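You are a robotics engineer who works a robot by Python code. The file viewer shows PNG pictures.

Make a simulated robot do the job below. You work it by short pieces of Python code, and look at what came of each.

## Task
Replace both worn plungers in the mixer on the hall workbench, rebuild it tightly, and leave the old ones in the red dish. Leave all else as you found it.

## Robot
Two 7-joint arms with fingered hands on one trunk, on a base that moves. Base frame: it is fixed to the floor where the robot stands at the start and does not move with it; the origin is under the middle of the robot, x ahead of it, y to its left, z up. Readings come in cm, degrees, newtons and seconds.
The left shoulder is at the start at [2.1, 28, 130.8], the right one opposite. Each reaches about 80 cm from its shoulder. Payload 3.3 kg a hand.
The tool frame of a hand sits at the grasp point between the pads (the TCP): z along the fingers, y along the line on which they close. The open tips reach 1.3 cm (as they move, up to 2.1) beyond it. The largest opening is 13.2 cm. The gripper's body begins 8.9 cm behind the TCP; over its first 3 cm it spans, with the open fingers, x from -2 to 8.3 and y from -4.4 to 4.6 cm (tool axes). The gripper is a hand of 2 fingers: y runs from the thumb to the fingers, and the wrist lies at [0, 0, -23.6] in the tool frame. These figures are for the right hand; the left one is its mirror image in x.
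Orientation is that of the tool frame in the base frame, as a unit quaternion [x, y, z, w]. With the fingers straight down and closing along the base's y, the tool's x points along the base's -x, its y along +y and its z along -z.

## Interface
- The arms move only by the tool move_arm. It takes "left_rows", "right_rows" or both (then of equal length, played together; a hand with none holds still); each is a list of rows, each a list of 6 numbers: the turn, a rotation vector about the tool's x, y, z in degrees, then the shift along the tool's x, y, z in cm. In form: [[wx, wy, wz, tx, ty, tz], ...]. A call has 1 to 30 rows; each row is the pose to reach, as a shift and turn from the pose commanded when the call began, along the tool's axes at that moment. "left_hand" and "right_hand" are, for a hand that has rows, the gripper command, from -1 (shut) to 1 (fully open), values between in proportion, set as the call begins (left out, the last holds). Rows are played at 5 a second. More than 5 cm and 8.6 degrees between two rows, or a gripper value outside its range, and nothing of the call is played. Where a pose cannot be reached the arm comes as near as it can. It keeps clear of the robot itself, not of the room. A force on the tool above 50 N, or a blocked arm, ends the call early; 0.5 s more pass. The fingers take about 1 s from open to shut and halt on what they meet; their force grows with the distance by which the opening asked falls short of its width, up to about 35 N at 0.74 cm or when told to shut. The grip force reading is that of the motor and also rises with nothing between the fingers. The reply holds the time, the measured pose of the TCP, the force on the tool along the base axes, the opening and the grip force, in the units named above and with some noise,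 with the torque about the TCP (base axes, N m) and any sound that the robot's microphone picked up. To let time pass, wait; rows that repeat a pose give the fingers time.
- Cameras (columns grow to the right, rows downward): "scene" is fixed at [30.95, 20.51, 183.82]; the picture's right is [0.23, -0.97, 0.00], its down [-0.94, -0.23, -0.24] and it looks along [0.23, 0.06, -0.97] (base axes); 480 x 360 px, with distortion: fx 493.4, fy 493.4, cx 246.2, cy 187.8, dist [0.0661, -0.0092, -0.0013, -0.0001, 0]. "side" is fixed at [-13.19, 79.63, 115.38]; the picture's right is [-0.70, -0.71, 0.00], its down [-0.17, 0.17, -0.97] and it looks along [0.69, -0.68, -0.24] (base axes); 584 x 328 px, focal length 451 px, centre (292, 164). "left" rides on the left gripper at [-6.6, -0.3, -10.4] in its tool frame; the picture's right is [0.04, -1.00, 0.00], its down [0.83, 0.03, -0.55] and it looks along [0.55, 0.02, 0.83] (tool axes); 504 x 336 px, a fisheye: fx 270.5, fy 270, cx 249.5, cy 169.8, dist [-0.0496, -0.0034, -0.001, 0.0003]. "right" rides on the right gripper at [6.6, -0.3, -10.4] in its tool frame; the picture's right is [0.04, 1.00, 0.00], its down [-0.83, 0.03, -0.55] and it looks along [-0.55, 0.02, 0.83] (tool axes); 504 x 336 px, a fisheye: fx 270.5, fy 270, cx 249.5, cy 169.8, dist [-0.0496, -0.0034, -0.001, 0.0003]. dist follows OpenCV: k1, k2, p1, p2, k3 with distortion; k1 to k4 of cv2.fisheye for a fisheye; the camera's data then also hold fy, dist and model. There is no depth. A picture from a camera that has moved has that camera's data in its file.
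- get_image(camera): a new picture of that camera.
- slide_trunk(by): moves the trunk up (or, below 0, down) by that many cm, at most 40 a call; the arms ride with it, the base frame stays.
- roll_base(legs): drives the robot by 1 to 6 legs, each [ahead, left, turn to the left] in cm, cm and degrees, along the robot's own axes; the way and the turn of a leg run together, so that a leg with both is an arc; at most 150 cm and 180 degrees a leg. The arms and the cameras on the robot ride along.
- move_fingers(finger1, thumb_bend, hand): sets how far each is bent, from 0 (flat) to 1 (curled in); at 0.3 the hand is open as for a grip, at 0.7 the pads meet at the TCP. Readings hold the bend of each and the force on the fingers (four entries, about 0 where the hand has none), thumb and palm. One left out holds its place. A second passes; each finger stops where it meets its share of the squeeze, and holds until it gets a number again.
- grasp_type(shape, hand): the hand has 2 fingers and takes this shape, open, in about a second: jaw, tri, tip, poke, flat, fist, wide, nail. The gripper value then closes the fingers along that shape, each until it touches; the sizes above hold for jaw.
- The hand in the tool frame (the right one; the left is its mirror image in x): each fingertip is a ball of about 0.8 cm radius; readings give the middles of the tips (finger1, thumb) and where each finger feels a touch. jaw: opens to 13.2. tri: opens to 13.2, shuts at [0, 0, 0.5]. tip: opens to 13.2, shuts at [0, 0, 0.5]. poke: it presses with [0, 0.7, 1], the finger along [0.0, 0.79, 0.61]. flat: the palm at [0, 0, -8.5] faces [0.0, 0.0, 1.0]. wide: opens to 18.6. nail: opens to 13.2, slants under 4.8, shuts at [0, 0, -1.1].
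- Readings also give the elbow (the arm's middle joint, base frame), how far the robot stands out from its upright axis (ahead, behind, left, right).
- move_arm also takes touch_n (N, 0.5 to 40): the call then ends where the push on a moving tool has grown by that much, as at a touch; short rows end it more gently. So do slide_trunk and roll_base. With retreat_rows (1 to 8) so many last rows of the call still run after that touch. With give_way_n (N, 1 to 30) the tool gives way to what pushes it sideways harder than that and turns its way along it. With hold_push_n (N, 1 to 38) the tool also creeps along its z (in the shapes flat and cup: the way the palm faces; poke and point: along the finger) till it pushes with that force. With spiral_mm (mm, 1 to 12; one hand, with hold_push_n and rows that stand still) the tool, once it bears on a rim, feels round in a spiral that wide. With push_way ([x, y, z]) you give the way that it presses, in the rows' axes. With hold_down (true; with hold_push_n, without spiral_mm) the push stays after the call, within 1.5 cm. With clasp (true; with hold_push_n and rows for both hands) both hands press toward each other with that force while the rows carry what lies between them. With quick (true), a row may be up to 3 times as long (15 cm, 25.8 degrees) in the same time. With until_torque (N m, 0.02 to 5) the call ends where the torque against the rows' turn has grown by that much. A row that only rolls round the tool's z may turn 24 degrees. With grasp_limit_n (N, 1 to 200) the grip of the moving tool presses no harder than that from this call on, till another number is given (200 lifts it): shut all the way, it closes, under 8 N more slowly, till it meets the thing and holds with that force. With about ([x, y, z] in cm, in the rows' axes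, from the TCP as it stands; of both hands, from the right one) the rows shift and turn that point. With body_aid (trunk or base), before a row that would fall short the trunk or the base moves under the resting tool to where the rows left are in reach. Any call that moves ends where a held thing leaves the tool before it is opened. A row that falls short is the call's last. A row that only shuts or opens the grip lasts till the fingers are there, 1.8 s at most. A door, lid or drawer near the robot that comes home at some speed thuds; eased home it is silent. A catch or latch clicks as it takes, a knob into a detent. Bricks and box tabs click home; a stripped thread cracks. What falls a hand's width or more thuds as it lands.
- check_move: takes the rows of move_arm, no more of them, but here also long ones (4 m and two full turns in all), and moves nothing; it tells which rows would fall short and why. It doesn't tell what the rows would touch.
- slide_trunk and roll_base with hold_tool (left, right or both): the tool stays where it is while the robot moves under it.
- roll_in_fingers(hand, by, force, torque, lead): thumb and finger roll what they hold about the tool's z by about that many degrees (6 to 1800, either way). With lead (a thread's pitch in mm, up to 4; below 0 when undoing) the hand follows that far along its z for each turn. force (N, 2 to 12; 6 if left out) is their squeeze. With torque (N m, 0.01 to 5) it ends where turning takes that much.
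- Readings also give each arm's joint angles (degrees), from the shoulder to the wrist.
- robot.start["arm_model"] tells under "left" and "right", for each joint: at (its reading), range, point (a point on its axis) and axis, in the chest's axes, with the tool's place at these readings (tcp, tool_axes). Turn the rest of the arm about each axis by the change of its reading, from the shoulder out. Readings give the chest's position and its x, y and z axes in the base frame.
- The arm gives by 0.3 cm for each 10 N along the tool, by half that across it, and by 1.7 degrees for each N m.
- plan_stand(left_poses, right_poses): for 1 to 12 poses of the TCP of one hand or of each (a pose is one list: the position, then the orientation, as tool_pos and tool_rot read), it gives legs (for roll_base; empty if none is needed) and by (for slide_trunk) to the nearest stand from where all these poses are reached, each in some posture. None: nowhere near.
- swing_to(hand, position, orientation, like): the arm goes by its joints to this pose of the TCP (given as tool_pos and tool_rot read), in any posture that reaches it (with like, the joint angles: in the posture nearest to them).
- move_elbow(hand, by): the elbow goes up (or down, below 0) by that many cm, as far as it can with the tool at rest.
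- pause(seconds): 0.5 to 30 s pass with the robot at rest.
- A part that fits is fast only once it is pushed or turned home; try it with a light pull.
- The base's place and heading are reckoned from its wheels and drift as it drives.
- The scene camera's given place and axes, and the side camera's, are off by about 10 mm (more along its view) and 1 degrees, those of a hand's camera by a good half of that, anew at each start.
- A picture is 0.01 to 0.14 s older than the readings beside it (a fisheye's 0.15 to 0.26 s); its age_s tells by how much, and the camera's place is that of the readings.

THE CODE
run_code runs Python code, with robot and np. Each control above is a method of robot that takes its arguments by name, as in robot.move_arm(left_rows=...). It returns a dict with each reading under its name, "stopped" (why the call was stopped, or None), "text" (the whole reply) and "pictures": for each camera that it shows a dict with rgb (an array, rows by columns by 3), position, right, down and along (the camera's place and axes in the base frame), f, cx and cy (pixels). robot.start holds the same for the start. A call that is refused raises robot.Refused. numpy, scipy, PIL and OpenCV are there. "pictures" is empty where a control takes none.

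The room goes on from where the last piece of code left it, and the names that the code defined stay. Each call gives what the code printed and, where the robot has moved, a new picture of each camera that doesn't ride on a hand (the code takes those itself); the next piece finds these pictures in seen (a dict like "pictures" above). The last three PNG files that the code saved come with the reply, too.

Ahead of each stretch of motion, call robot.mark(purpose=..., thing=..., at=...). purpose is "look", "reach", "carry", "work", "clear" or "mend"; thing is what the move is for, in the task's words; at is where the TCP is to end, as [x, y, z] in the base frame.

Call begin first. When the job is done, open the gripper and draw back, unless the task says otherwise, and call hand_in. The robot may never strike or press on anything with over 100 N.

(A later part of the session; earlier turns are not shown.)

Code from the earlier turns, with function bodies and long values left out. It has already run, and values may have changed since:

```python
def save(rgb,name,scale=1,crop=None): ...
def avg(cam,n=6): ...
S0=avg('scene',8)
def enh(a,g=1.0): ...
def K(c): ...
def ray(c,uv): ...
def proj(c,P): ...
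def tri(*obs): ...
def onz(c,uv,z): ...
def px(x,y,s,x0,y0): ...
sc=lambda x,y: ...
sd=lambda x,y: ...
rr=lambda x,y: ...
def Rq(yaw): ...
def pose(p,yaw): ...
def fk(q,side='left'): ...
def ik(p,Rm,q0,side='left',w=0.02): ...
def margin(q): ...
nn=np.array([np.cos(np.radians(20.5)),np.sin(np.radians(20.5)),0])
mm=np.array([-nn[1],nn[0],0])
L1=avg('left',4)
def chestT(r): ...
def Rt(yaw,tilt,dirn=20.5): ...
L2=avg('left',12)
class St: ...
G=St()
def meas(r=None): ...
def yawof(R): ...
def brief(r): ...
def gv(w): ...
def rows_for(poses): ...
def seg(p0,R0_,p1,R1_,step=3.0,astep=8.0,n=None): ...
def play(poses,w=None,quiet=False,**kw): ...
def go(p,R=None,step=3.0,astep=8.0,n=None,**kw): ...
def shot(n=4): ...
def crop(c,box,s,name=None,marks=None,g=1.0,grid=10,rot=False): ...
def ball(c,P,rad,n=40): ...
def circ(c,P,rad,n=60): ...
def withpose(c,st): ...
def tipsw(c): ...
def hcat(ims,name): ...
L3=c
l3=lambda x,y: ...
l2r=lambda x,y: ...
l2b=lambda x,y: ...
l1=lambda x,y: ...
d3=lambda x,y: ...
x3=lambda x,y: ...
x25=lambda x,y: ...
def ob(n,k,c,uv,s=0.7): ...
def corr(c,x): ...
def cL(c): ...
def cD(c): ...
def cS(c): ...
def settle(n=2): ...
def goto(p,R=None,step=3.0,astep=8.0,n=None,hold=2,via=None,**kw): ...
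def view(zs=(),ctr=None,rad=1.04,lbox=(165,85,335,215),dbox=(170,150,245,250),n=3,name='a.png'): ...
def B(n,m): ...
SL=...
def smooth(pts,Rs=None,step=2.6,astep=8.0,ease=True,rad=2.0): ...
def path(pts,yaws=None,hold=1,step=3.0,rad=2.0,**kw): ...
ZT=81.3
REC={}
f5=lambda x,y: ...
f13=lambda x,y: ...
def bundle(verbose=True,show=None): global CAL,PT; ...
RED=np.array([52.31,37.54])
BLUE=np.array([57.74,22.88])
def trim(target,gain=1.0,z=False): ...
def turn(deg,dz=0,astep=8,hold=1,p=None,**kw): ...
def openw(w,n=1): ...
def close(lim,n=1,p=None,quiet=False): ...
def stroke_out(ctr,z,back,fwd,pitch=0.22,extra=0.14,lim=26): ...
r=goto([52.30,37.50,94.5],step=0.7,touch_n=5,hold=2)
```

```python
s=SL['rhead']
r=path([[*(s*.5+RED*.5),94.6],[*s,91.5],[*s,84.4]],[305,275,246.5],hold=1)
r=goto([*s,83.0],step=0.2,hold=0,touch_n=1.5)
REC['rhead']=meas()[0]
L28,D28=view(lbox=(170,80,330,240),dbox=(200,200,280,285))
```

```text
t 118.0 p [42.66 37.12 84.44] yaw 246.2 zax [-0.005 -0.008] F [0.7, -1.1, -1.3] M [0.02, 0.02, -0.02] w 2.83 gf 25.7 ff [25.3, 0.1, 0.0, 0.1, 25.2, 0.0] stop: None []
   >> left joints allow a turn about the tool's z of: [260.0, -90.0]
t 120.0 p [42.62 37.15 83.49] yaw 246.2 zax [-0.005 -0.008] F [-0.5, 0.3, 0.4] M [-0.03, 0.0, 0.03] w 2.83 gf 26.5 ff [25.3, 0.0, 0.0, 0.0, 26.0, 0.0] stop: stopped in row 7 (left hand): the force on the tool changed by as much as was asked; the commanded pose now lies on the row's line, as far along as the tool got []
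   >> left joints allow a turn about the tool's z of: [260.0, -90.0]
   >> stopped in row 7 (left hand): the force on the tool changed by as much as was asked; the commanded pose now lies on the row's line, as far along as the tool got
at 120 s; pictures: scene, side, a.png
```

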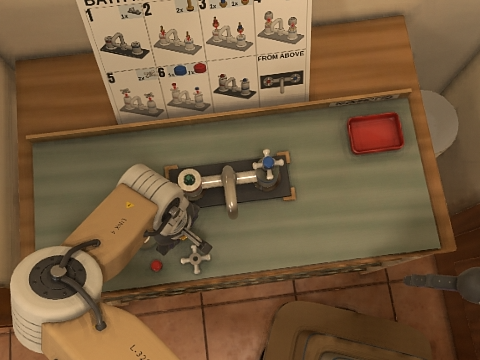

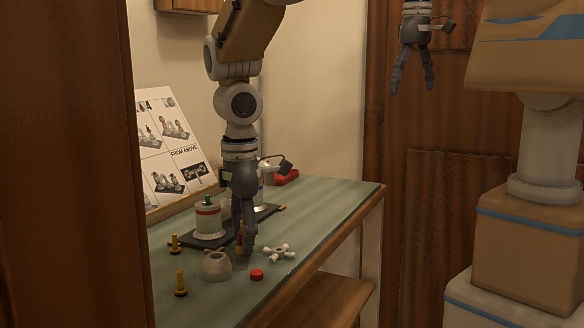

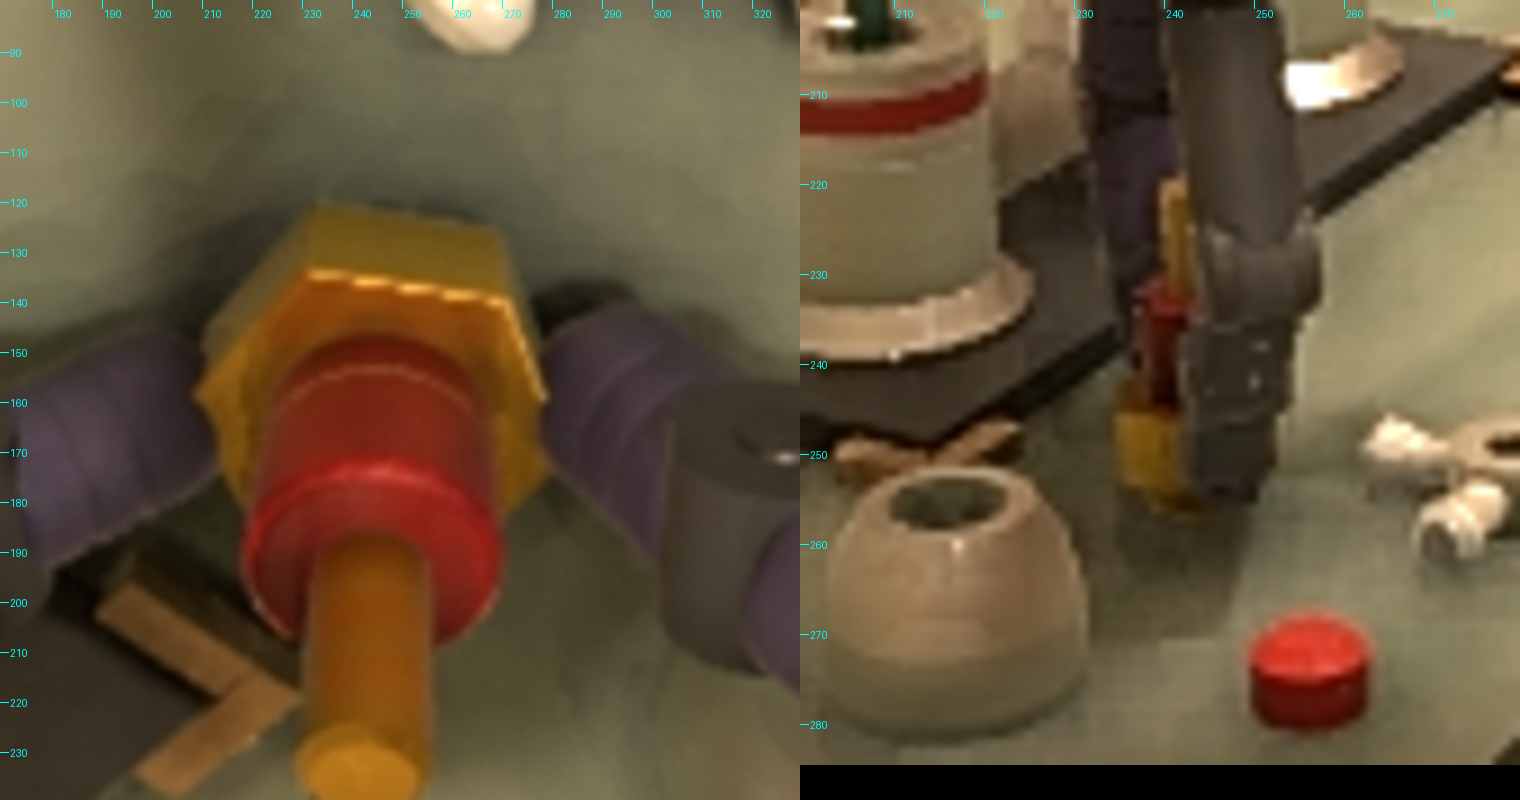

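```python
robot.mark(purpose='clear',thing='red valve head',at=[*SL['rhead'],90])
r=openw(4.4,n=2);brief(r)
L29,D29=view(lbox=(170,80,330,240),dbox=(200,200,280,285))
S=cS(S0);c=cL(L2)
print('dish corners')
for a,b in [((1062,461),(150,145)),((1210,443),(45,212)),((1195,337),(88,285)),((1043,355),(192,232))]:
    print(tri((S,x3(*a)),(c,x3(*b))),onz(S,x3(*a),83.2))
cp,cR=chestT(G.r);print(cp,G.r['left_joint angles'])
qn=np.array(G.r['left_joint angles'])
for P in ([71.5,4.5,83.5],[72,3,83.5]):
  for tl in (20,30,40,50):
    for yaw in (160,70):
        dirn=-12
        Rg=Rt(yaw+8,tl,dirn)
        q,e=ik(cR.T@(np.array(P)-cp),cR.T@Rg.as_matrix(),np.array([77,10,-120,40,-50,10,0.]))
        print(P,tl,yaw,q.round(0),round(e,2),round(margin(q)))
```

```text
t 121.1 p [42.64 37.13 83.47] yaw 246.2 zax [-0.005 -0.008] F [-0.1, 0.4, 0.0] M [0.01, 0.01, -0.01] w 4.38 gf 0.1 ff [0.1, 0.0, 0.1, 0.0, 0.0, 0.0] stop: None []
   >> left joints allow a turn about the tool's z of: [260.0, -90.0]
dish corners
(array([67.37,  5.62, 81.59]), [0.01, 0.01]) [66.78  5.85 83.2 ]
(array([70.78, -3.79, 83.32]), [0.5, 0.5]) [70.35 -4.01 83.2 ]
(array([78.23, -1.84, 82.71]), [0.0, 0.0]) [78.   -1.73 83.2 ]
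(array([74.6 ,  8.08, 81.39]), [0.54, 0.54]) [74.31  8.58 83.2 ]
[ 12.62 -12.47 130.65] [76.3, 67.6, -113.1, 88.2, -53.8, -4.0, 86.5]
[71.5, 4.5, 83.5] 20 160 [  71.   -9. -147.   14.  -29.   27.   48.] 0.6 0
[71.5, 4.5, 83.5] 20 70 [  71.   -9. -147.   14.  -30.   27.  -42.] 0.59 0
[71.5, 4.5, 83.5] 30 160 [ 60.   9. -76.  37. -37. -25.  -6.] 0.0 32
[71.5, 4.5, 83.5] 30 70 [ 64.   9. -89.  38. -37. -18. -84.] 0.0 32
[71.5, 4.5, 83.5] 40 160 [ 53.  17. -78.  54. -22. -30.  -8.] 0.0 40
[71.5, 4.5, 83.5] 40 70 [ 59.  17. -91.  54. -21. -27. -86.] 0.0 40
[71.5, 4.5, 83.5] 50 160 [ 46.  20. -78.  59.  -3. -30. -17.] 0.0 43
[71.5, 4.5, 83.5] 50 70 [ 53.  21. -93.  59.  -2. -30. -93.] 0.0 44
[72, 3, 83.5] 20 160 [  71.  -10. -147.   14.  -30.   26.   49.] 1.24 0
[72, 3, 83.5] 20 70 [  71.  -10. -147.   14.  -30.   26.  -41.] 1.23 0
[72, 3, 83.5] 30 160 [ 59.   5. -70.  31. -36. -27. -13.] 0.0 28
[72, 3, 83.5] 30 70 [ 65.   4. -89.  31. -36. -16. -86.] 0.0 27
[72, 3, 83.5] 40 160 [ 54.  14. -78.  50. -21. -30.  -8.] 0.0 37
[72, 3, 83.5] 40 70 [ 59.  14. -91.  50. -22. -26. -86.] 0.0 37
[72, 3, 83.5] 50 160 [ 47.  17. -79.  56.  -3. -30. -17.] 0.0 40
[72, 3, 83.5] 50 70 [ 54.  17. -94.  56.  -3. -29. -93.] 0.0 40
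at 121 s; pictures: scene, side, a.png
```

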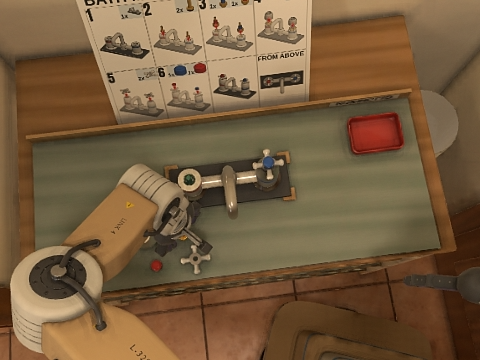

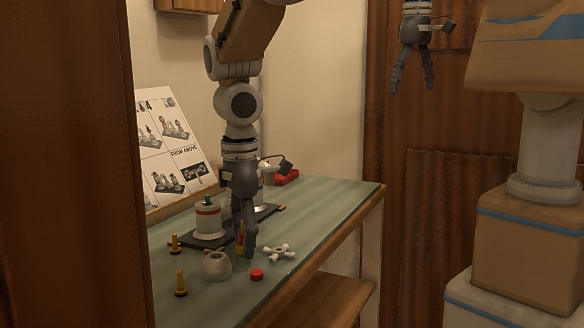

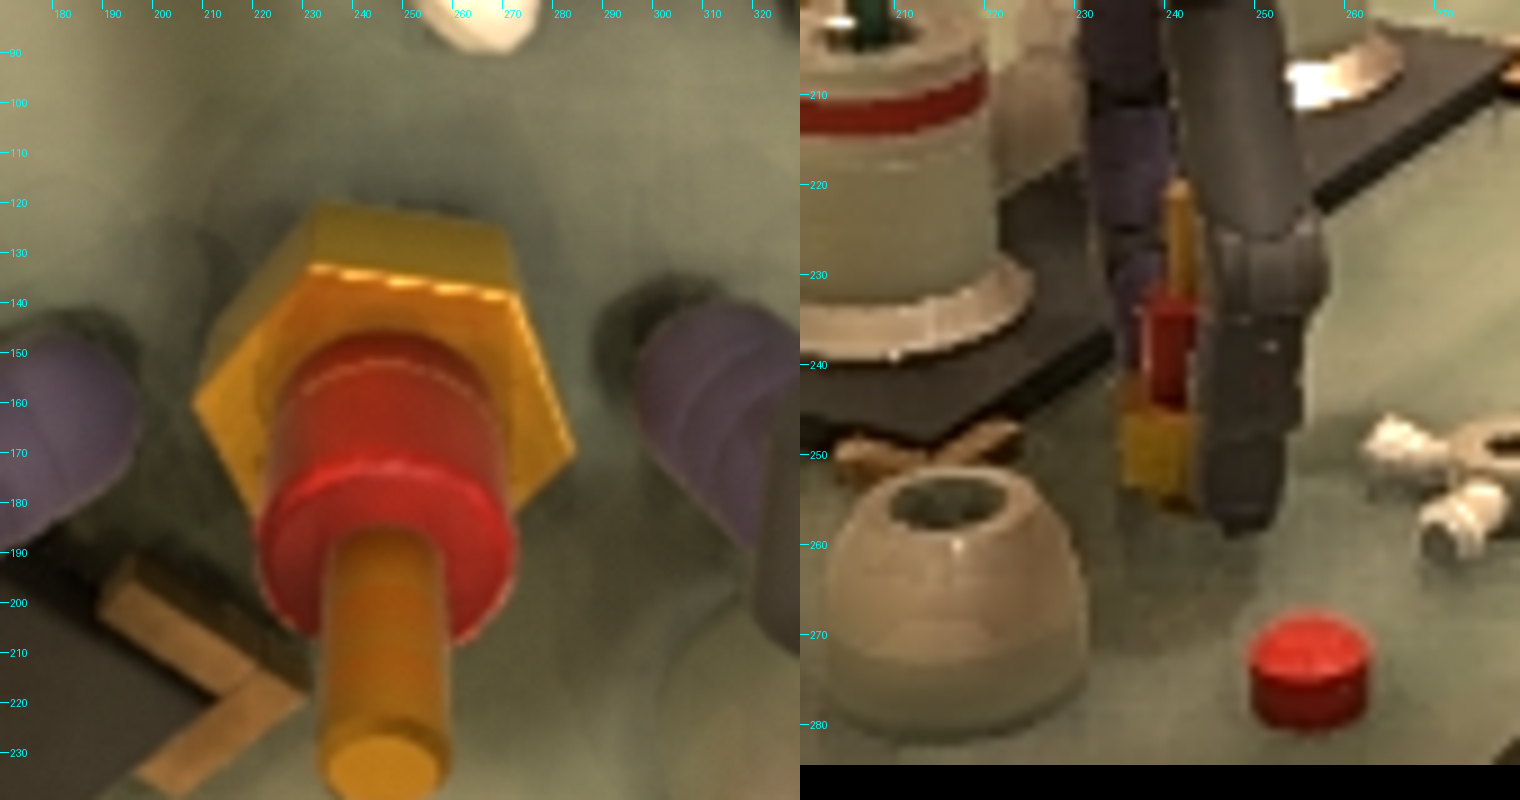

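```python
s=SL['rhead']
robot.mark(purpose='reach',thing='worn plunger in the red tap',at=[*RED,89.5])
r=path([[*s,91],[*(s*.4+RED*.6),93.5],[*RED,93.5],[*RED,91.3]],[246,205,168,168],hold=1,rad=1.5)
r=goto([*RED,89.55],step=0.7,w=3.0,hold=4)
L30,D30=view((89.8,),RED,.42,lbox=(190,100,310,210),dbox=(180,170,235,220))
```

```text
t 124.6 p [52.43 37.43 91.22] yaw 167.9 zax [0.006 0.003] F [-0.8, 0.2, 0.0] M [0.0, -0.02, 0.0] w 4.31 gf 0.0 ff [0.0, 0.0, 0.1, 0.0, 0.1, 0.0] stop: None []
   >> left joints allow a turn about the tool's z of: [190.0, -180.0]
t 126.4 p [52.26 37.49 89.66] yaw 167.9 zax [0.006 0.001] F [0.2, 1.1, 2.2] M [-0.02, 0.0, -0.01] w 2.97 gf 0.0 ff [2.2, 0.0, 0.0, 0.1, 0.0, 0.1] stop: None []
   >> left joints allow a turn about the tool's z of: [190.0, -180.0]
at 126 s; pictures: scene, side, a.png
```

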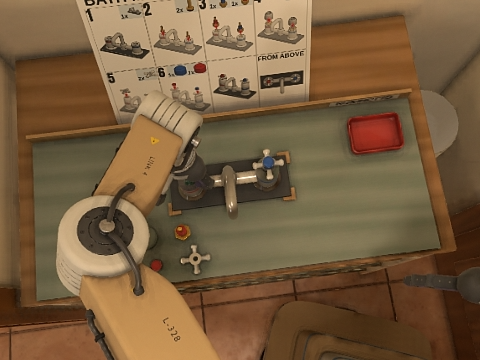

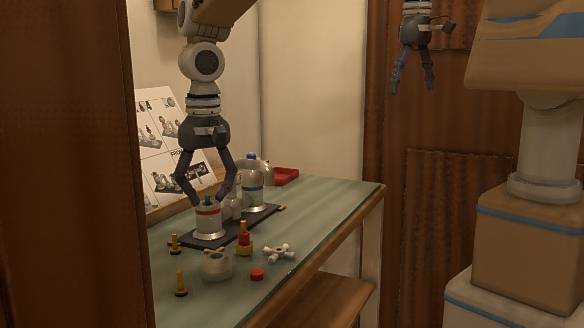

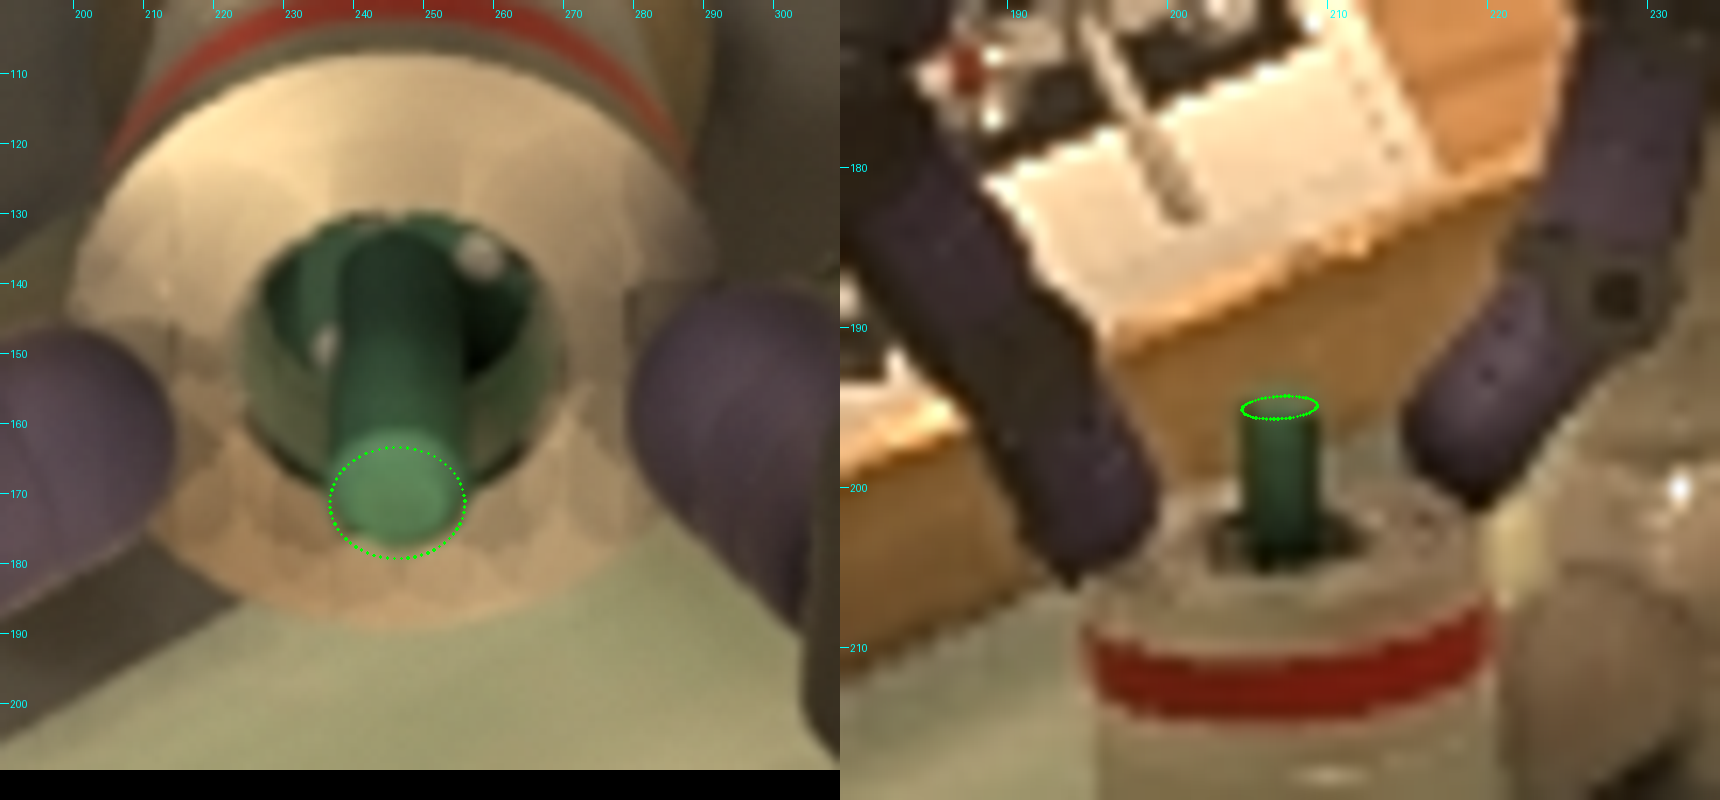

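```python
print('\n'.join(l for l in r['text'].split('\n') if l.startswith('left')))
d=cD(D30);crop(d,(150,100,290,240),7,'a.png',g=1.4)
```

```text
left_tool_pos: [52.26, 37.49, 89.66]
left_tool_rot: [0.994, -0.105, 0.003, -0.001]
left_contact_force: [0.2, 1.1, 2.2]
left_mean force: [0.13, 0.67, 1.59]
left_moment: [-0.02, 0.0, -0.01]
left_gripper_width: 2.97
left_grip_force: 0.0
left_shape: jaw
left_bend: [0.61, 0.61]
left_finger forces: [2.2, 0.0, 0.0, 0.1, 0.0, 0.1]
left_fingertips: [[-0.07, 2.17, 0.56], [-0.02, -2.29, 0.55]]
left_touch: [[-0.03, 2.15, 1.44], -]
left_joint angles: [87.9, 53.9, -115.5, 68.2, -63.2, 8.0, 4.5]
left_elbow: [33.48, 37.38, 129.08]
left joints allow a turn about the tool's z of: [190.0, -180.0]
at 126 s; pictures: a.png
```

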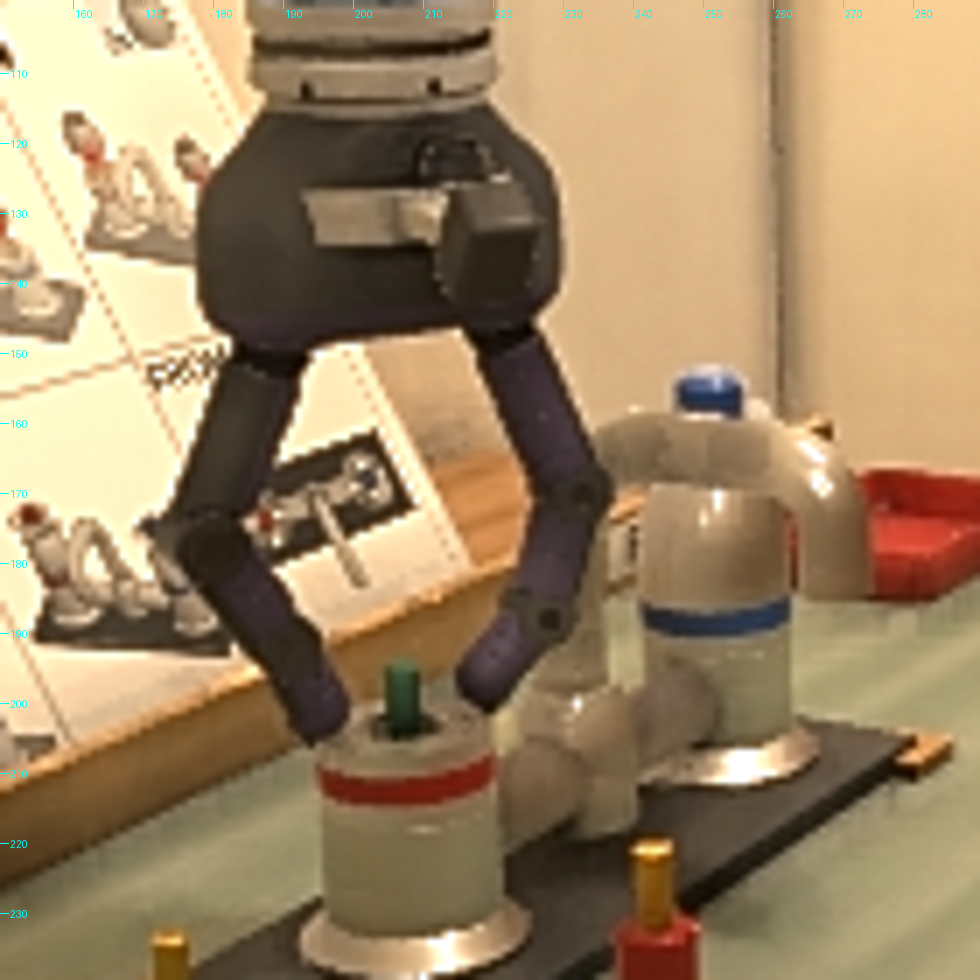

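```python
r=close(8,n=5,p=[*RED,89.74]);print(r['left_fingertips'],r.get('left_touch'))
robot.mark(purpose='carry',thing='worn plunger from the red tap',at=[71.5,4,84.5])
r=goto([*RED,92.8],step=0.5,touch_n=6,hold=2)
L31,D31=view(lbox=(190,90,310,210),dbox=(180,160,235,220))
```

```text
t 127.9 p [52.43 37.51 89.65] yaw 167.9 zax [0.006 0.003] F [1.0, -0.4, -0.4] M [-0.04, 0.01, 0.04] w 0.95 gf 8.0 ff [2.7, 0.0, 0.1, 0.0, 2.4, 0.1] stop: None []
   >> left joints allow a turn about the tool's z of: [190.0, -180.0]
[[0.02, 0.52, 0.38], [0.01, -1.76, 0.46]] [[-0.03, -0.08, 0.6], [0.0, -1.06, 0.27]]
t 129.8 p [52.4  37.53 92.73] yaw 167.9 zax [0.006 0.003] F [0.2, 0.2, 0.0] M [-0.02, 0.0, -0.01] w 0.93 gf 8.0 ff [5.7, 0.1, 0.0, 0.0, 5.6, 0.0] stop: None []
   >> left joints allow a turn about the tool's z of: [190.0, -170.0]
at 130 s; pictures: scene, side, a.png
```

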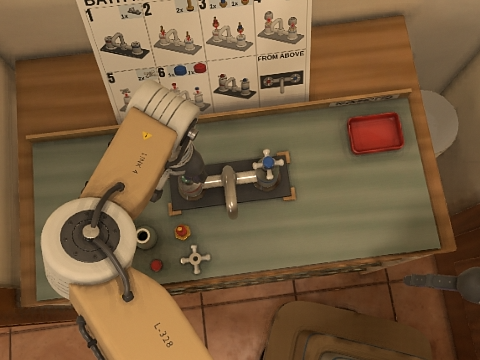

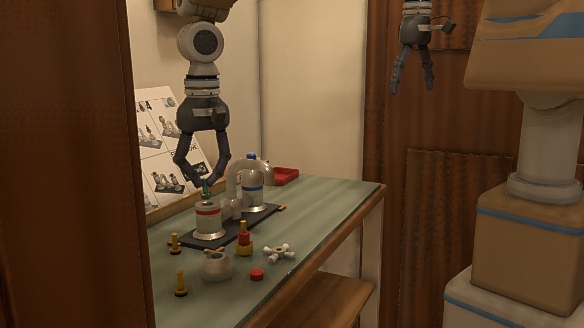

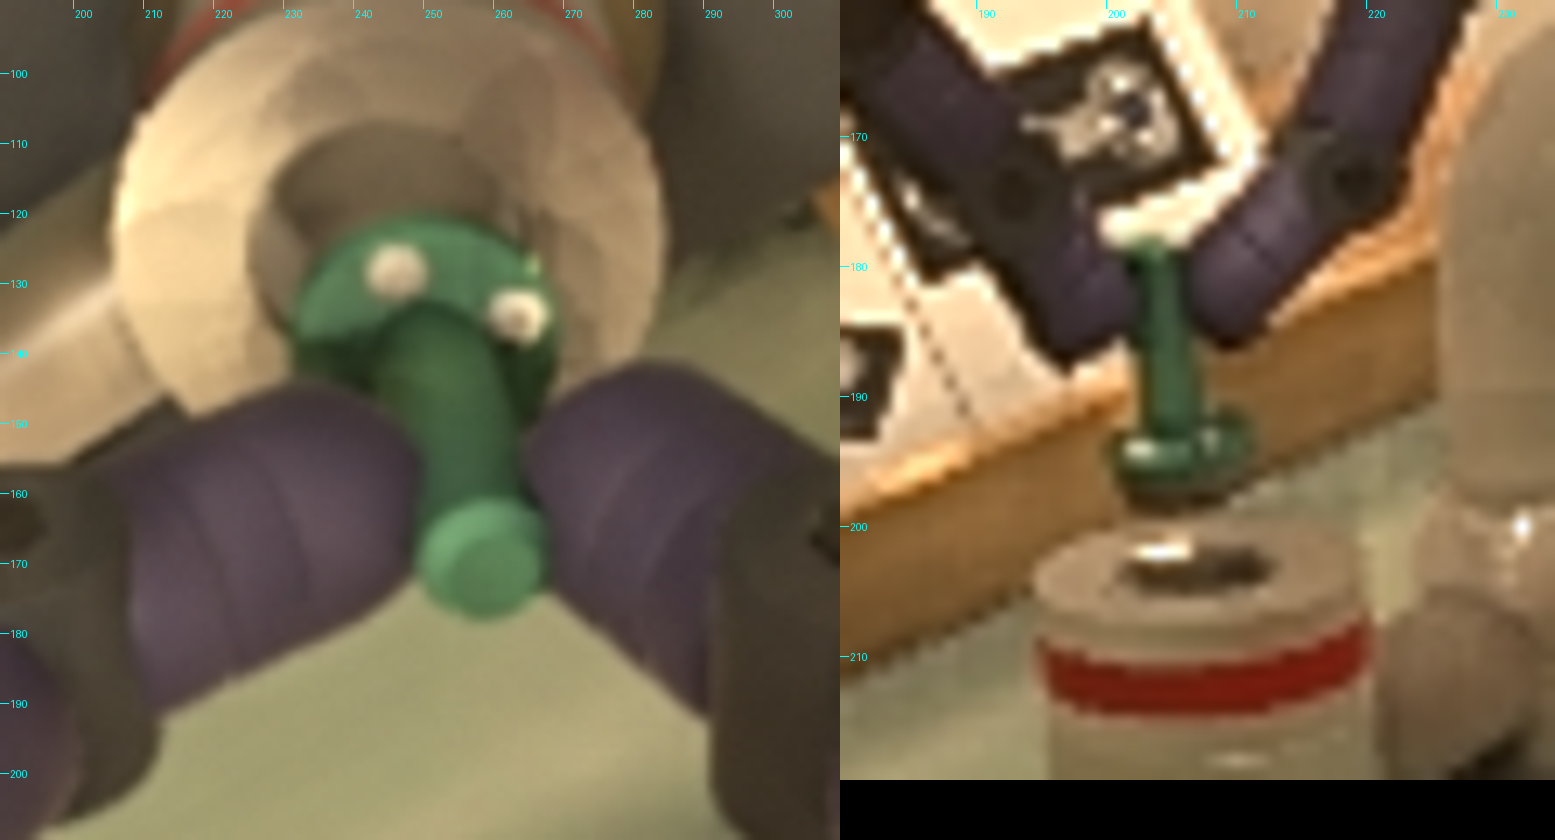

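```python
Rd=Rt(168,30,-12);dp=B(68.2,-21.2);print(dp)
pts=[[*RED,100.5],[62,23,101],[*dp+[-1,1],94],[*dp,86.2]]
Rs=[Rq(168),Rt(168,17,-12),Rd,Rd]
ps=smooth([G.p]+pts,[G.R]+Rs,step=3.0,rad=3)
print(len(ps),robot.check_move(left_rows=rows_for(ps[:30]))['text'])
r=path(pts,Rs,rad=3,hold=2)
L32=shot(2);save(L32['rgb'],'l.png',2.5)
```

```text
[71.30543979  4.02669299]
20 every row is in reach
left fingertips at the last pose, as now bent (base frame): [[71.3, 3.4, 85.7], [71.7, 5.5, 85.7]]
t 134.3 p [71.1   3.92 86.01] yaw 167.8 zax [ 0.49  -0.102] F [-1.2, -0.2, -0.1] M [-0.01, 0.04, 0.01] w 0.92 gf 7.8 ff [5.5, 0.1, 0.0, 0.0, 5.6, 0.0] stop: None []
   >> left joints allow a turn about the tool's z of: [230.0, -280.0]
at 134 s; pictures: scene, side, l.png
```

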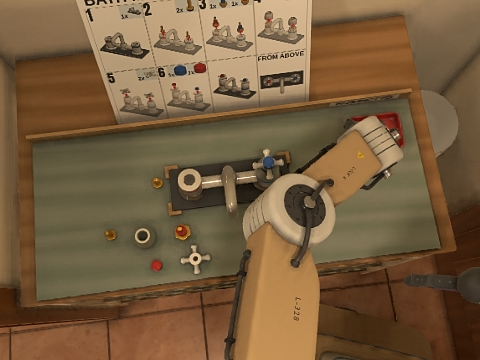

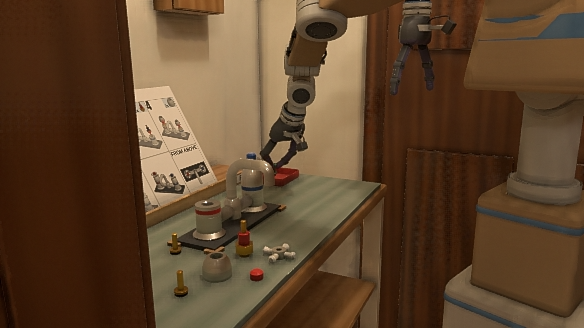

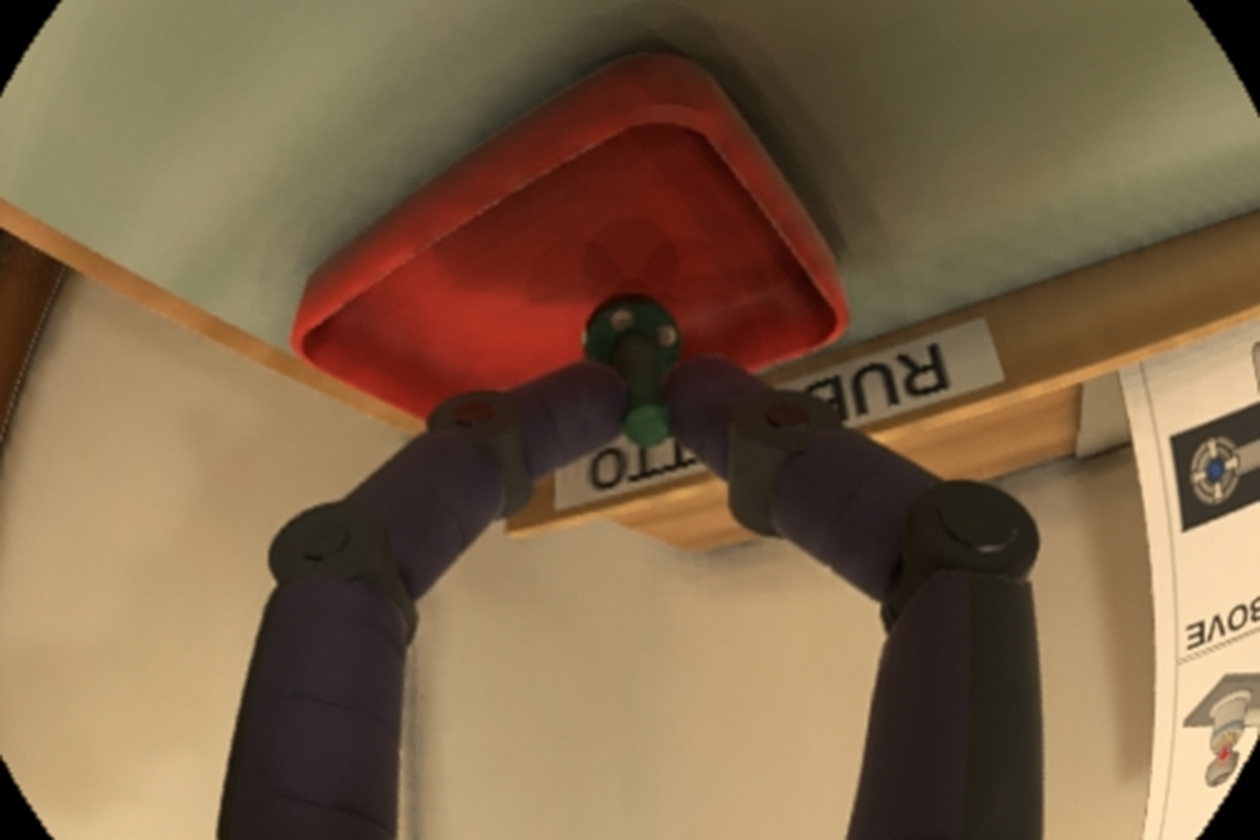

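```python
r=goto([*dp,84.4],step=0.25,hold=0,touch_n=1.5)
robot.mark(purpose='clear',thing='worn plunger from the red tap',at=[*dp,90])
r=openw(3.6,n=3)
L33=shot(2);crop(L33,(100,0,400,220),4,'l.png',g=1.3)
```

```text
t 136.2 p [71.19  4.03 84.8 ] yaw 167.8 zax [ 0.489 -0.099] F [0.1, 0.7, 0.1] M [0.04, -0.03, 0.04] w 0.92 gf 8.0 ff [6.5, 0.0, 0.0, 0.0, 6.6, 0.0] stop: stopped in row 7 (left hand): the force on the tool changed by as much as was asked; the commanded pose now lies on the row's line, as far along as the tool got []
   >> left joints allow a turn about the tool's z of: [230.0, -280.0]
   >> stopped in row 7 (left hand): the force on the tool changed by as much as was asked; the commanded pose now lies on the row's line, as far along as the tool got
at 139 s; pictures: scene, side, l.png
```

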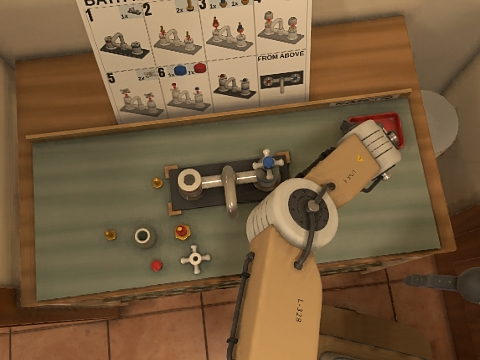

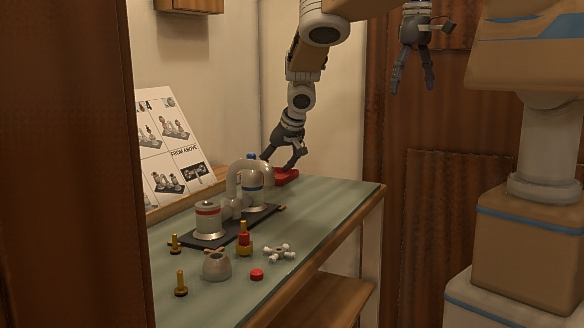

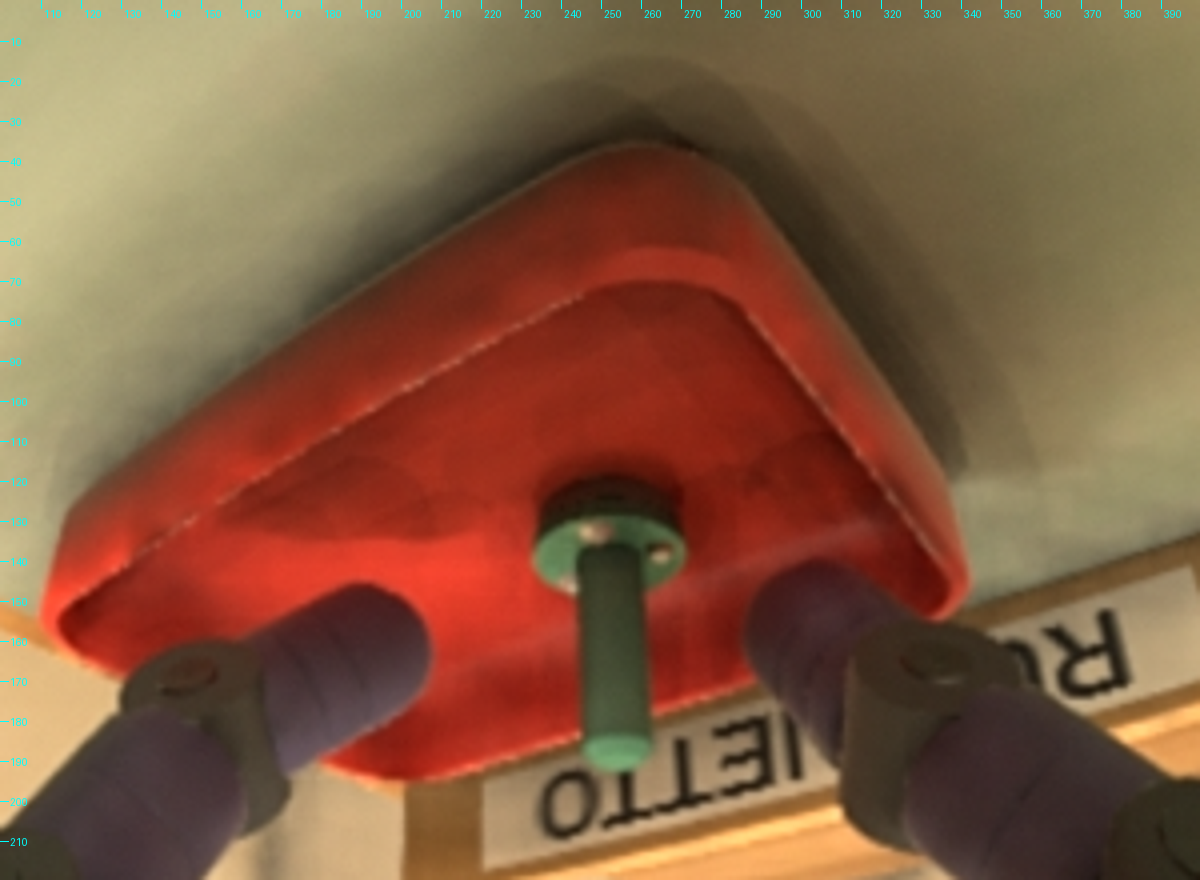

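```python
robot.mark(purpose='reach',thing='blue index cap of the mixer',at=[*BLUE,94.15])
r=path([[*dp+[-2,1],93],[61,17,100],[*BLUE,99.5],[*BLUE,96.2]],[Rd,Rt(160,8,-12),Rq(155.5),Rq(155.5)],rad=2.5,hold=4,w=4.2)
L34,D34=view((92.95,94.0),BLUE,1.03,dbox=(215,130,285,215))
```

```text
t 142.2 p [57.7  22.92 96.31] yaw 155.3 zax [ 0.003 -0.003] F [0.0, -0.8, 0.3] M [-0.01, 0.04, 0.03] w 4.03 gf 0.1 ff [0.0, 0.0, 0.0, 0.1, 0.1, 0.0] stop: None []
   >> left joints allow a turn about the tool's z of: [200.0, -160.0]
at 142 s; pictures: scene, side, a.png
```

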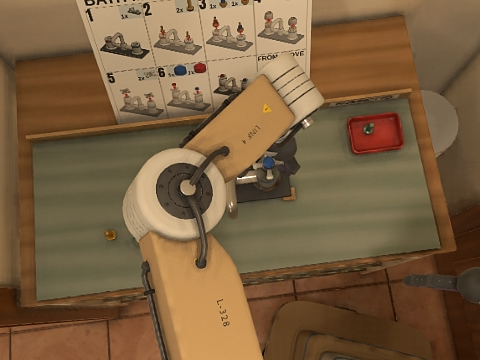

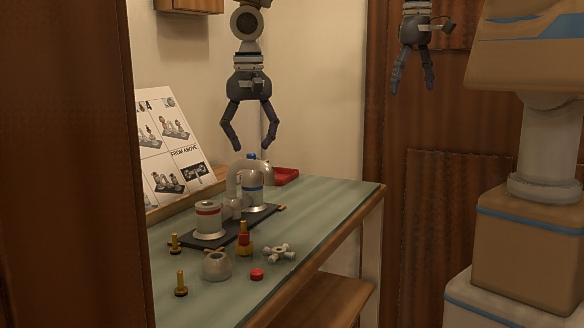

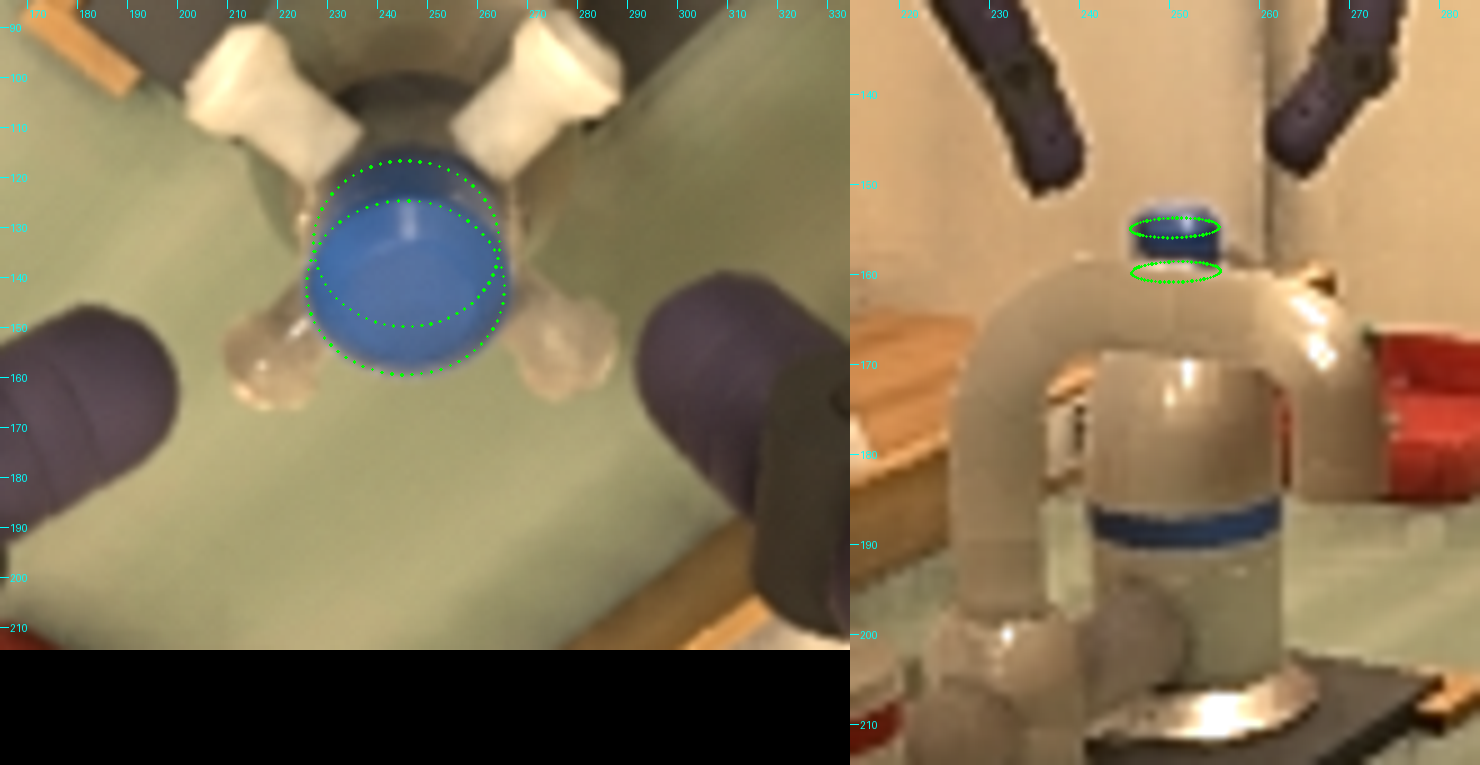

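```python
BLUE=np.array([57.72,22.93])
p,e=tri((cD(D34),px(1340-850,497,9,215,130)),(cL(L3),x3(372,281)),(cL(L1),x25(523,94)))
print('outlet',p,e,p@nn,p@mm)
r=goto([*BLUE,94.15],step=1.0,hold=1,w=3.2)
r=close(16,n=5)
robot.mark(purpose='work',thing='blue index cap of the mixer',at=[*BLUE,95.8])
r=goto(G.p+[0,0,1.6],step=0.2,touch_n=10,hold=1)
L35,D35=view(dbox=(215,130,285,215))
```

```text
outlet [46.95 27.38 90.71] [0.05, 0.05, 0.09] 53.565437384096484 9.203847991489127
t 143.5 p [57.59 22.94 94.03] yaw 155.3 zax [ 0.003 -0.003] F [0.5, 0.5, -0.1] M [0.01, 0.01, 0.0] w 3.16 gf 0.1 ff [0.0, 0.0, 0.1, 0.0, 0.0, 0.0] stop: None []
   >> left joints allow a turn about the tool's z of: [200.0, -160.0]
t 145.4 p [57.44 22.93 94.11] yaw 155.3 zax [ 0.002 -0.002] F [-2.6, 2.5, 0.2] M [0.02, 0.01, 0.01] w 1.78 gf 16.6 ff [13.3, 0.1, 0.0, 0.0, 13.8, 0.1] stop: None []
   >> left joints allow a turn about the tool's z of: [200.0, -160.0]
t 147.4 p [57.6  23.01 95.9 ] yaw 155.3 zax [ 0.003 -0.003] F [0.3, 0.3, 0.5] M [-0.07, -0.05, 0.01] w 1.67 gf 16.3 ff [12.5, 0.0, 0.0, 0.0, 12.6, 0.1] stop: None [('heard', 'pop')]
   >> left joints allow a turn about the tool's z of: [200.0, -160.0]
   >> heard: pop
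at 147 s; pictures: scene, side, a.png
```

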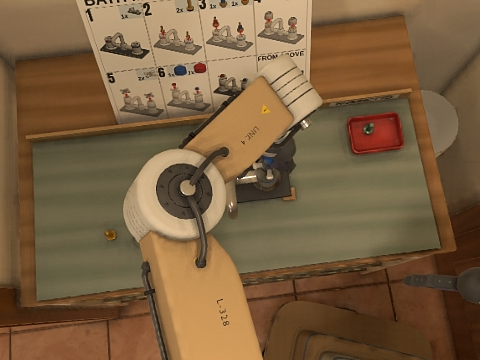

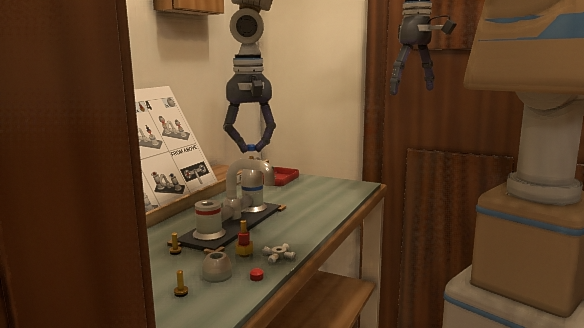

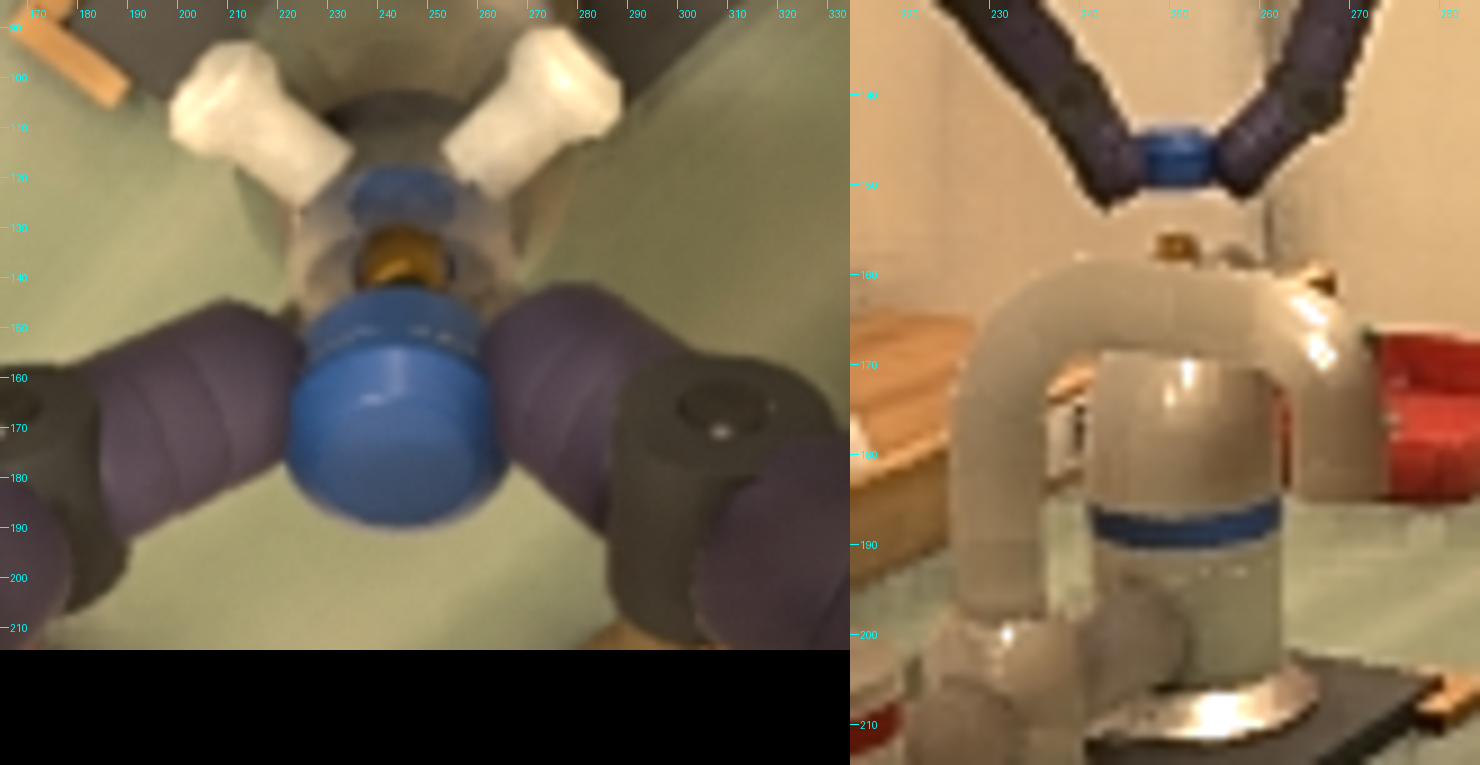

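```python
SL.update(bcap=B(46.5,1.5),bhan=B(46.8,-6),bshr=B(53.8,-9.8),bhead=B(53,-2))
s=SL['bcap']
robot.mark(purpose='carry',thing='blue index cap of the mixer',at=[*s,82.6])
r=path([[*BLUE,98],[*B(50,0.3),96.5],[*s,90],[*s,83.5]])
r=goto([*s,82.2],step=0.2,hold=0,touch_n=2)
REC['bcap']=meas()[0]
robot.mark(purpose='clear',thing='blue index cap of the mixer',at=[*s,85])
r=play([(G.p+[0,0,.08],G.R)]*3,w=3.8,quiet=True)
L36=shot(2)
robot.mark(purpose='reach',thing='cross handle of the blue tap',at=[*BLUE,93.05])
r=path([[*s,89],[*B(52,0),97.5],[*BLUE,98],[*BLUE,95.2]],w=4.0,hold=0)
r=goto([*BLUE,93.05],step=0.8,hold=3)
L37,D37=view((92.92,),BLUE,1.2,dbox=(215,130,285,215))
c=cL(L36);crop(c,(165,85,335,215),5,'b.png',[circ(c,[*s,ZT+z],1.02) for z in (0,1.05)],g=1.4)
```

```text
t 150.2 p [43.03 17.51 83.66] yaw 155.3 zax [ 0.003 -0.003] F [0.5, -1.2, 1.0] M [-0.02, 0.05, -0.01] w 1.67 gf 16.2 ff [12.7, 0.0, 0.0, 0.1, 12.4, 0.0] stop: None []
   >> left joints allow a turn about the tool's z of: [210.0, -140.0]
t 152.1 p [42.94 17.59 82.51] yaw 155.3 zax [ 0.003 -0.003] F [0.9, -0.5, -0.3] M [-0.03, -0.01, 0.02] w 1.67 gf 15.9 ff [12.8, 0.0, 0.0, 0.0, 12.5, 0.0] stop: stopped in row 7 (left hand): the force on the tool changed by as much as was asked; the commanded pose now lies on the row's line, as far along as the tool got []
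   >> left joints allow a turn about the tool's z of: [210.0, -140.0]
   >> stopped in row 7 (left hand): the force on the tool changed by as much as was asked; the commanded pose now lies on the row's line, as far along as the tool got
t 157.0 p [57.96 23.   95.34] yaw 155.3 zax [ 0.002 -0.002] F [0.7, 0.5, -0.5] M [-0.02, 0.01, 0.01] w 3.82 gf 0.1 ff [0.1, 0.1, 0.0, 0.1, 0.0, 0.0] stop: None []
   >> left joints allow a turn about the tool's z of: [200.0, -160.0]
t 158.3 p [57.89 23.05 93.17] yaw 155.3 zax [ 0.003 -0.003] F [0.1, -0.5, -0.1] M [-0.01, 0.01, 0.01] w 3.82 gf 0.1 ff [0.1, 0.0, 0.0, 0.0, 0.1, 0.0] stop: None []
   >> left joints allow a turn about the tool's z of: [200.0, -170.0]
at 158 s; pictures: scene, side, a.png, b.png
```

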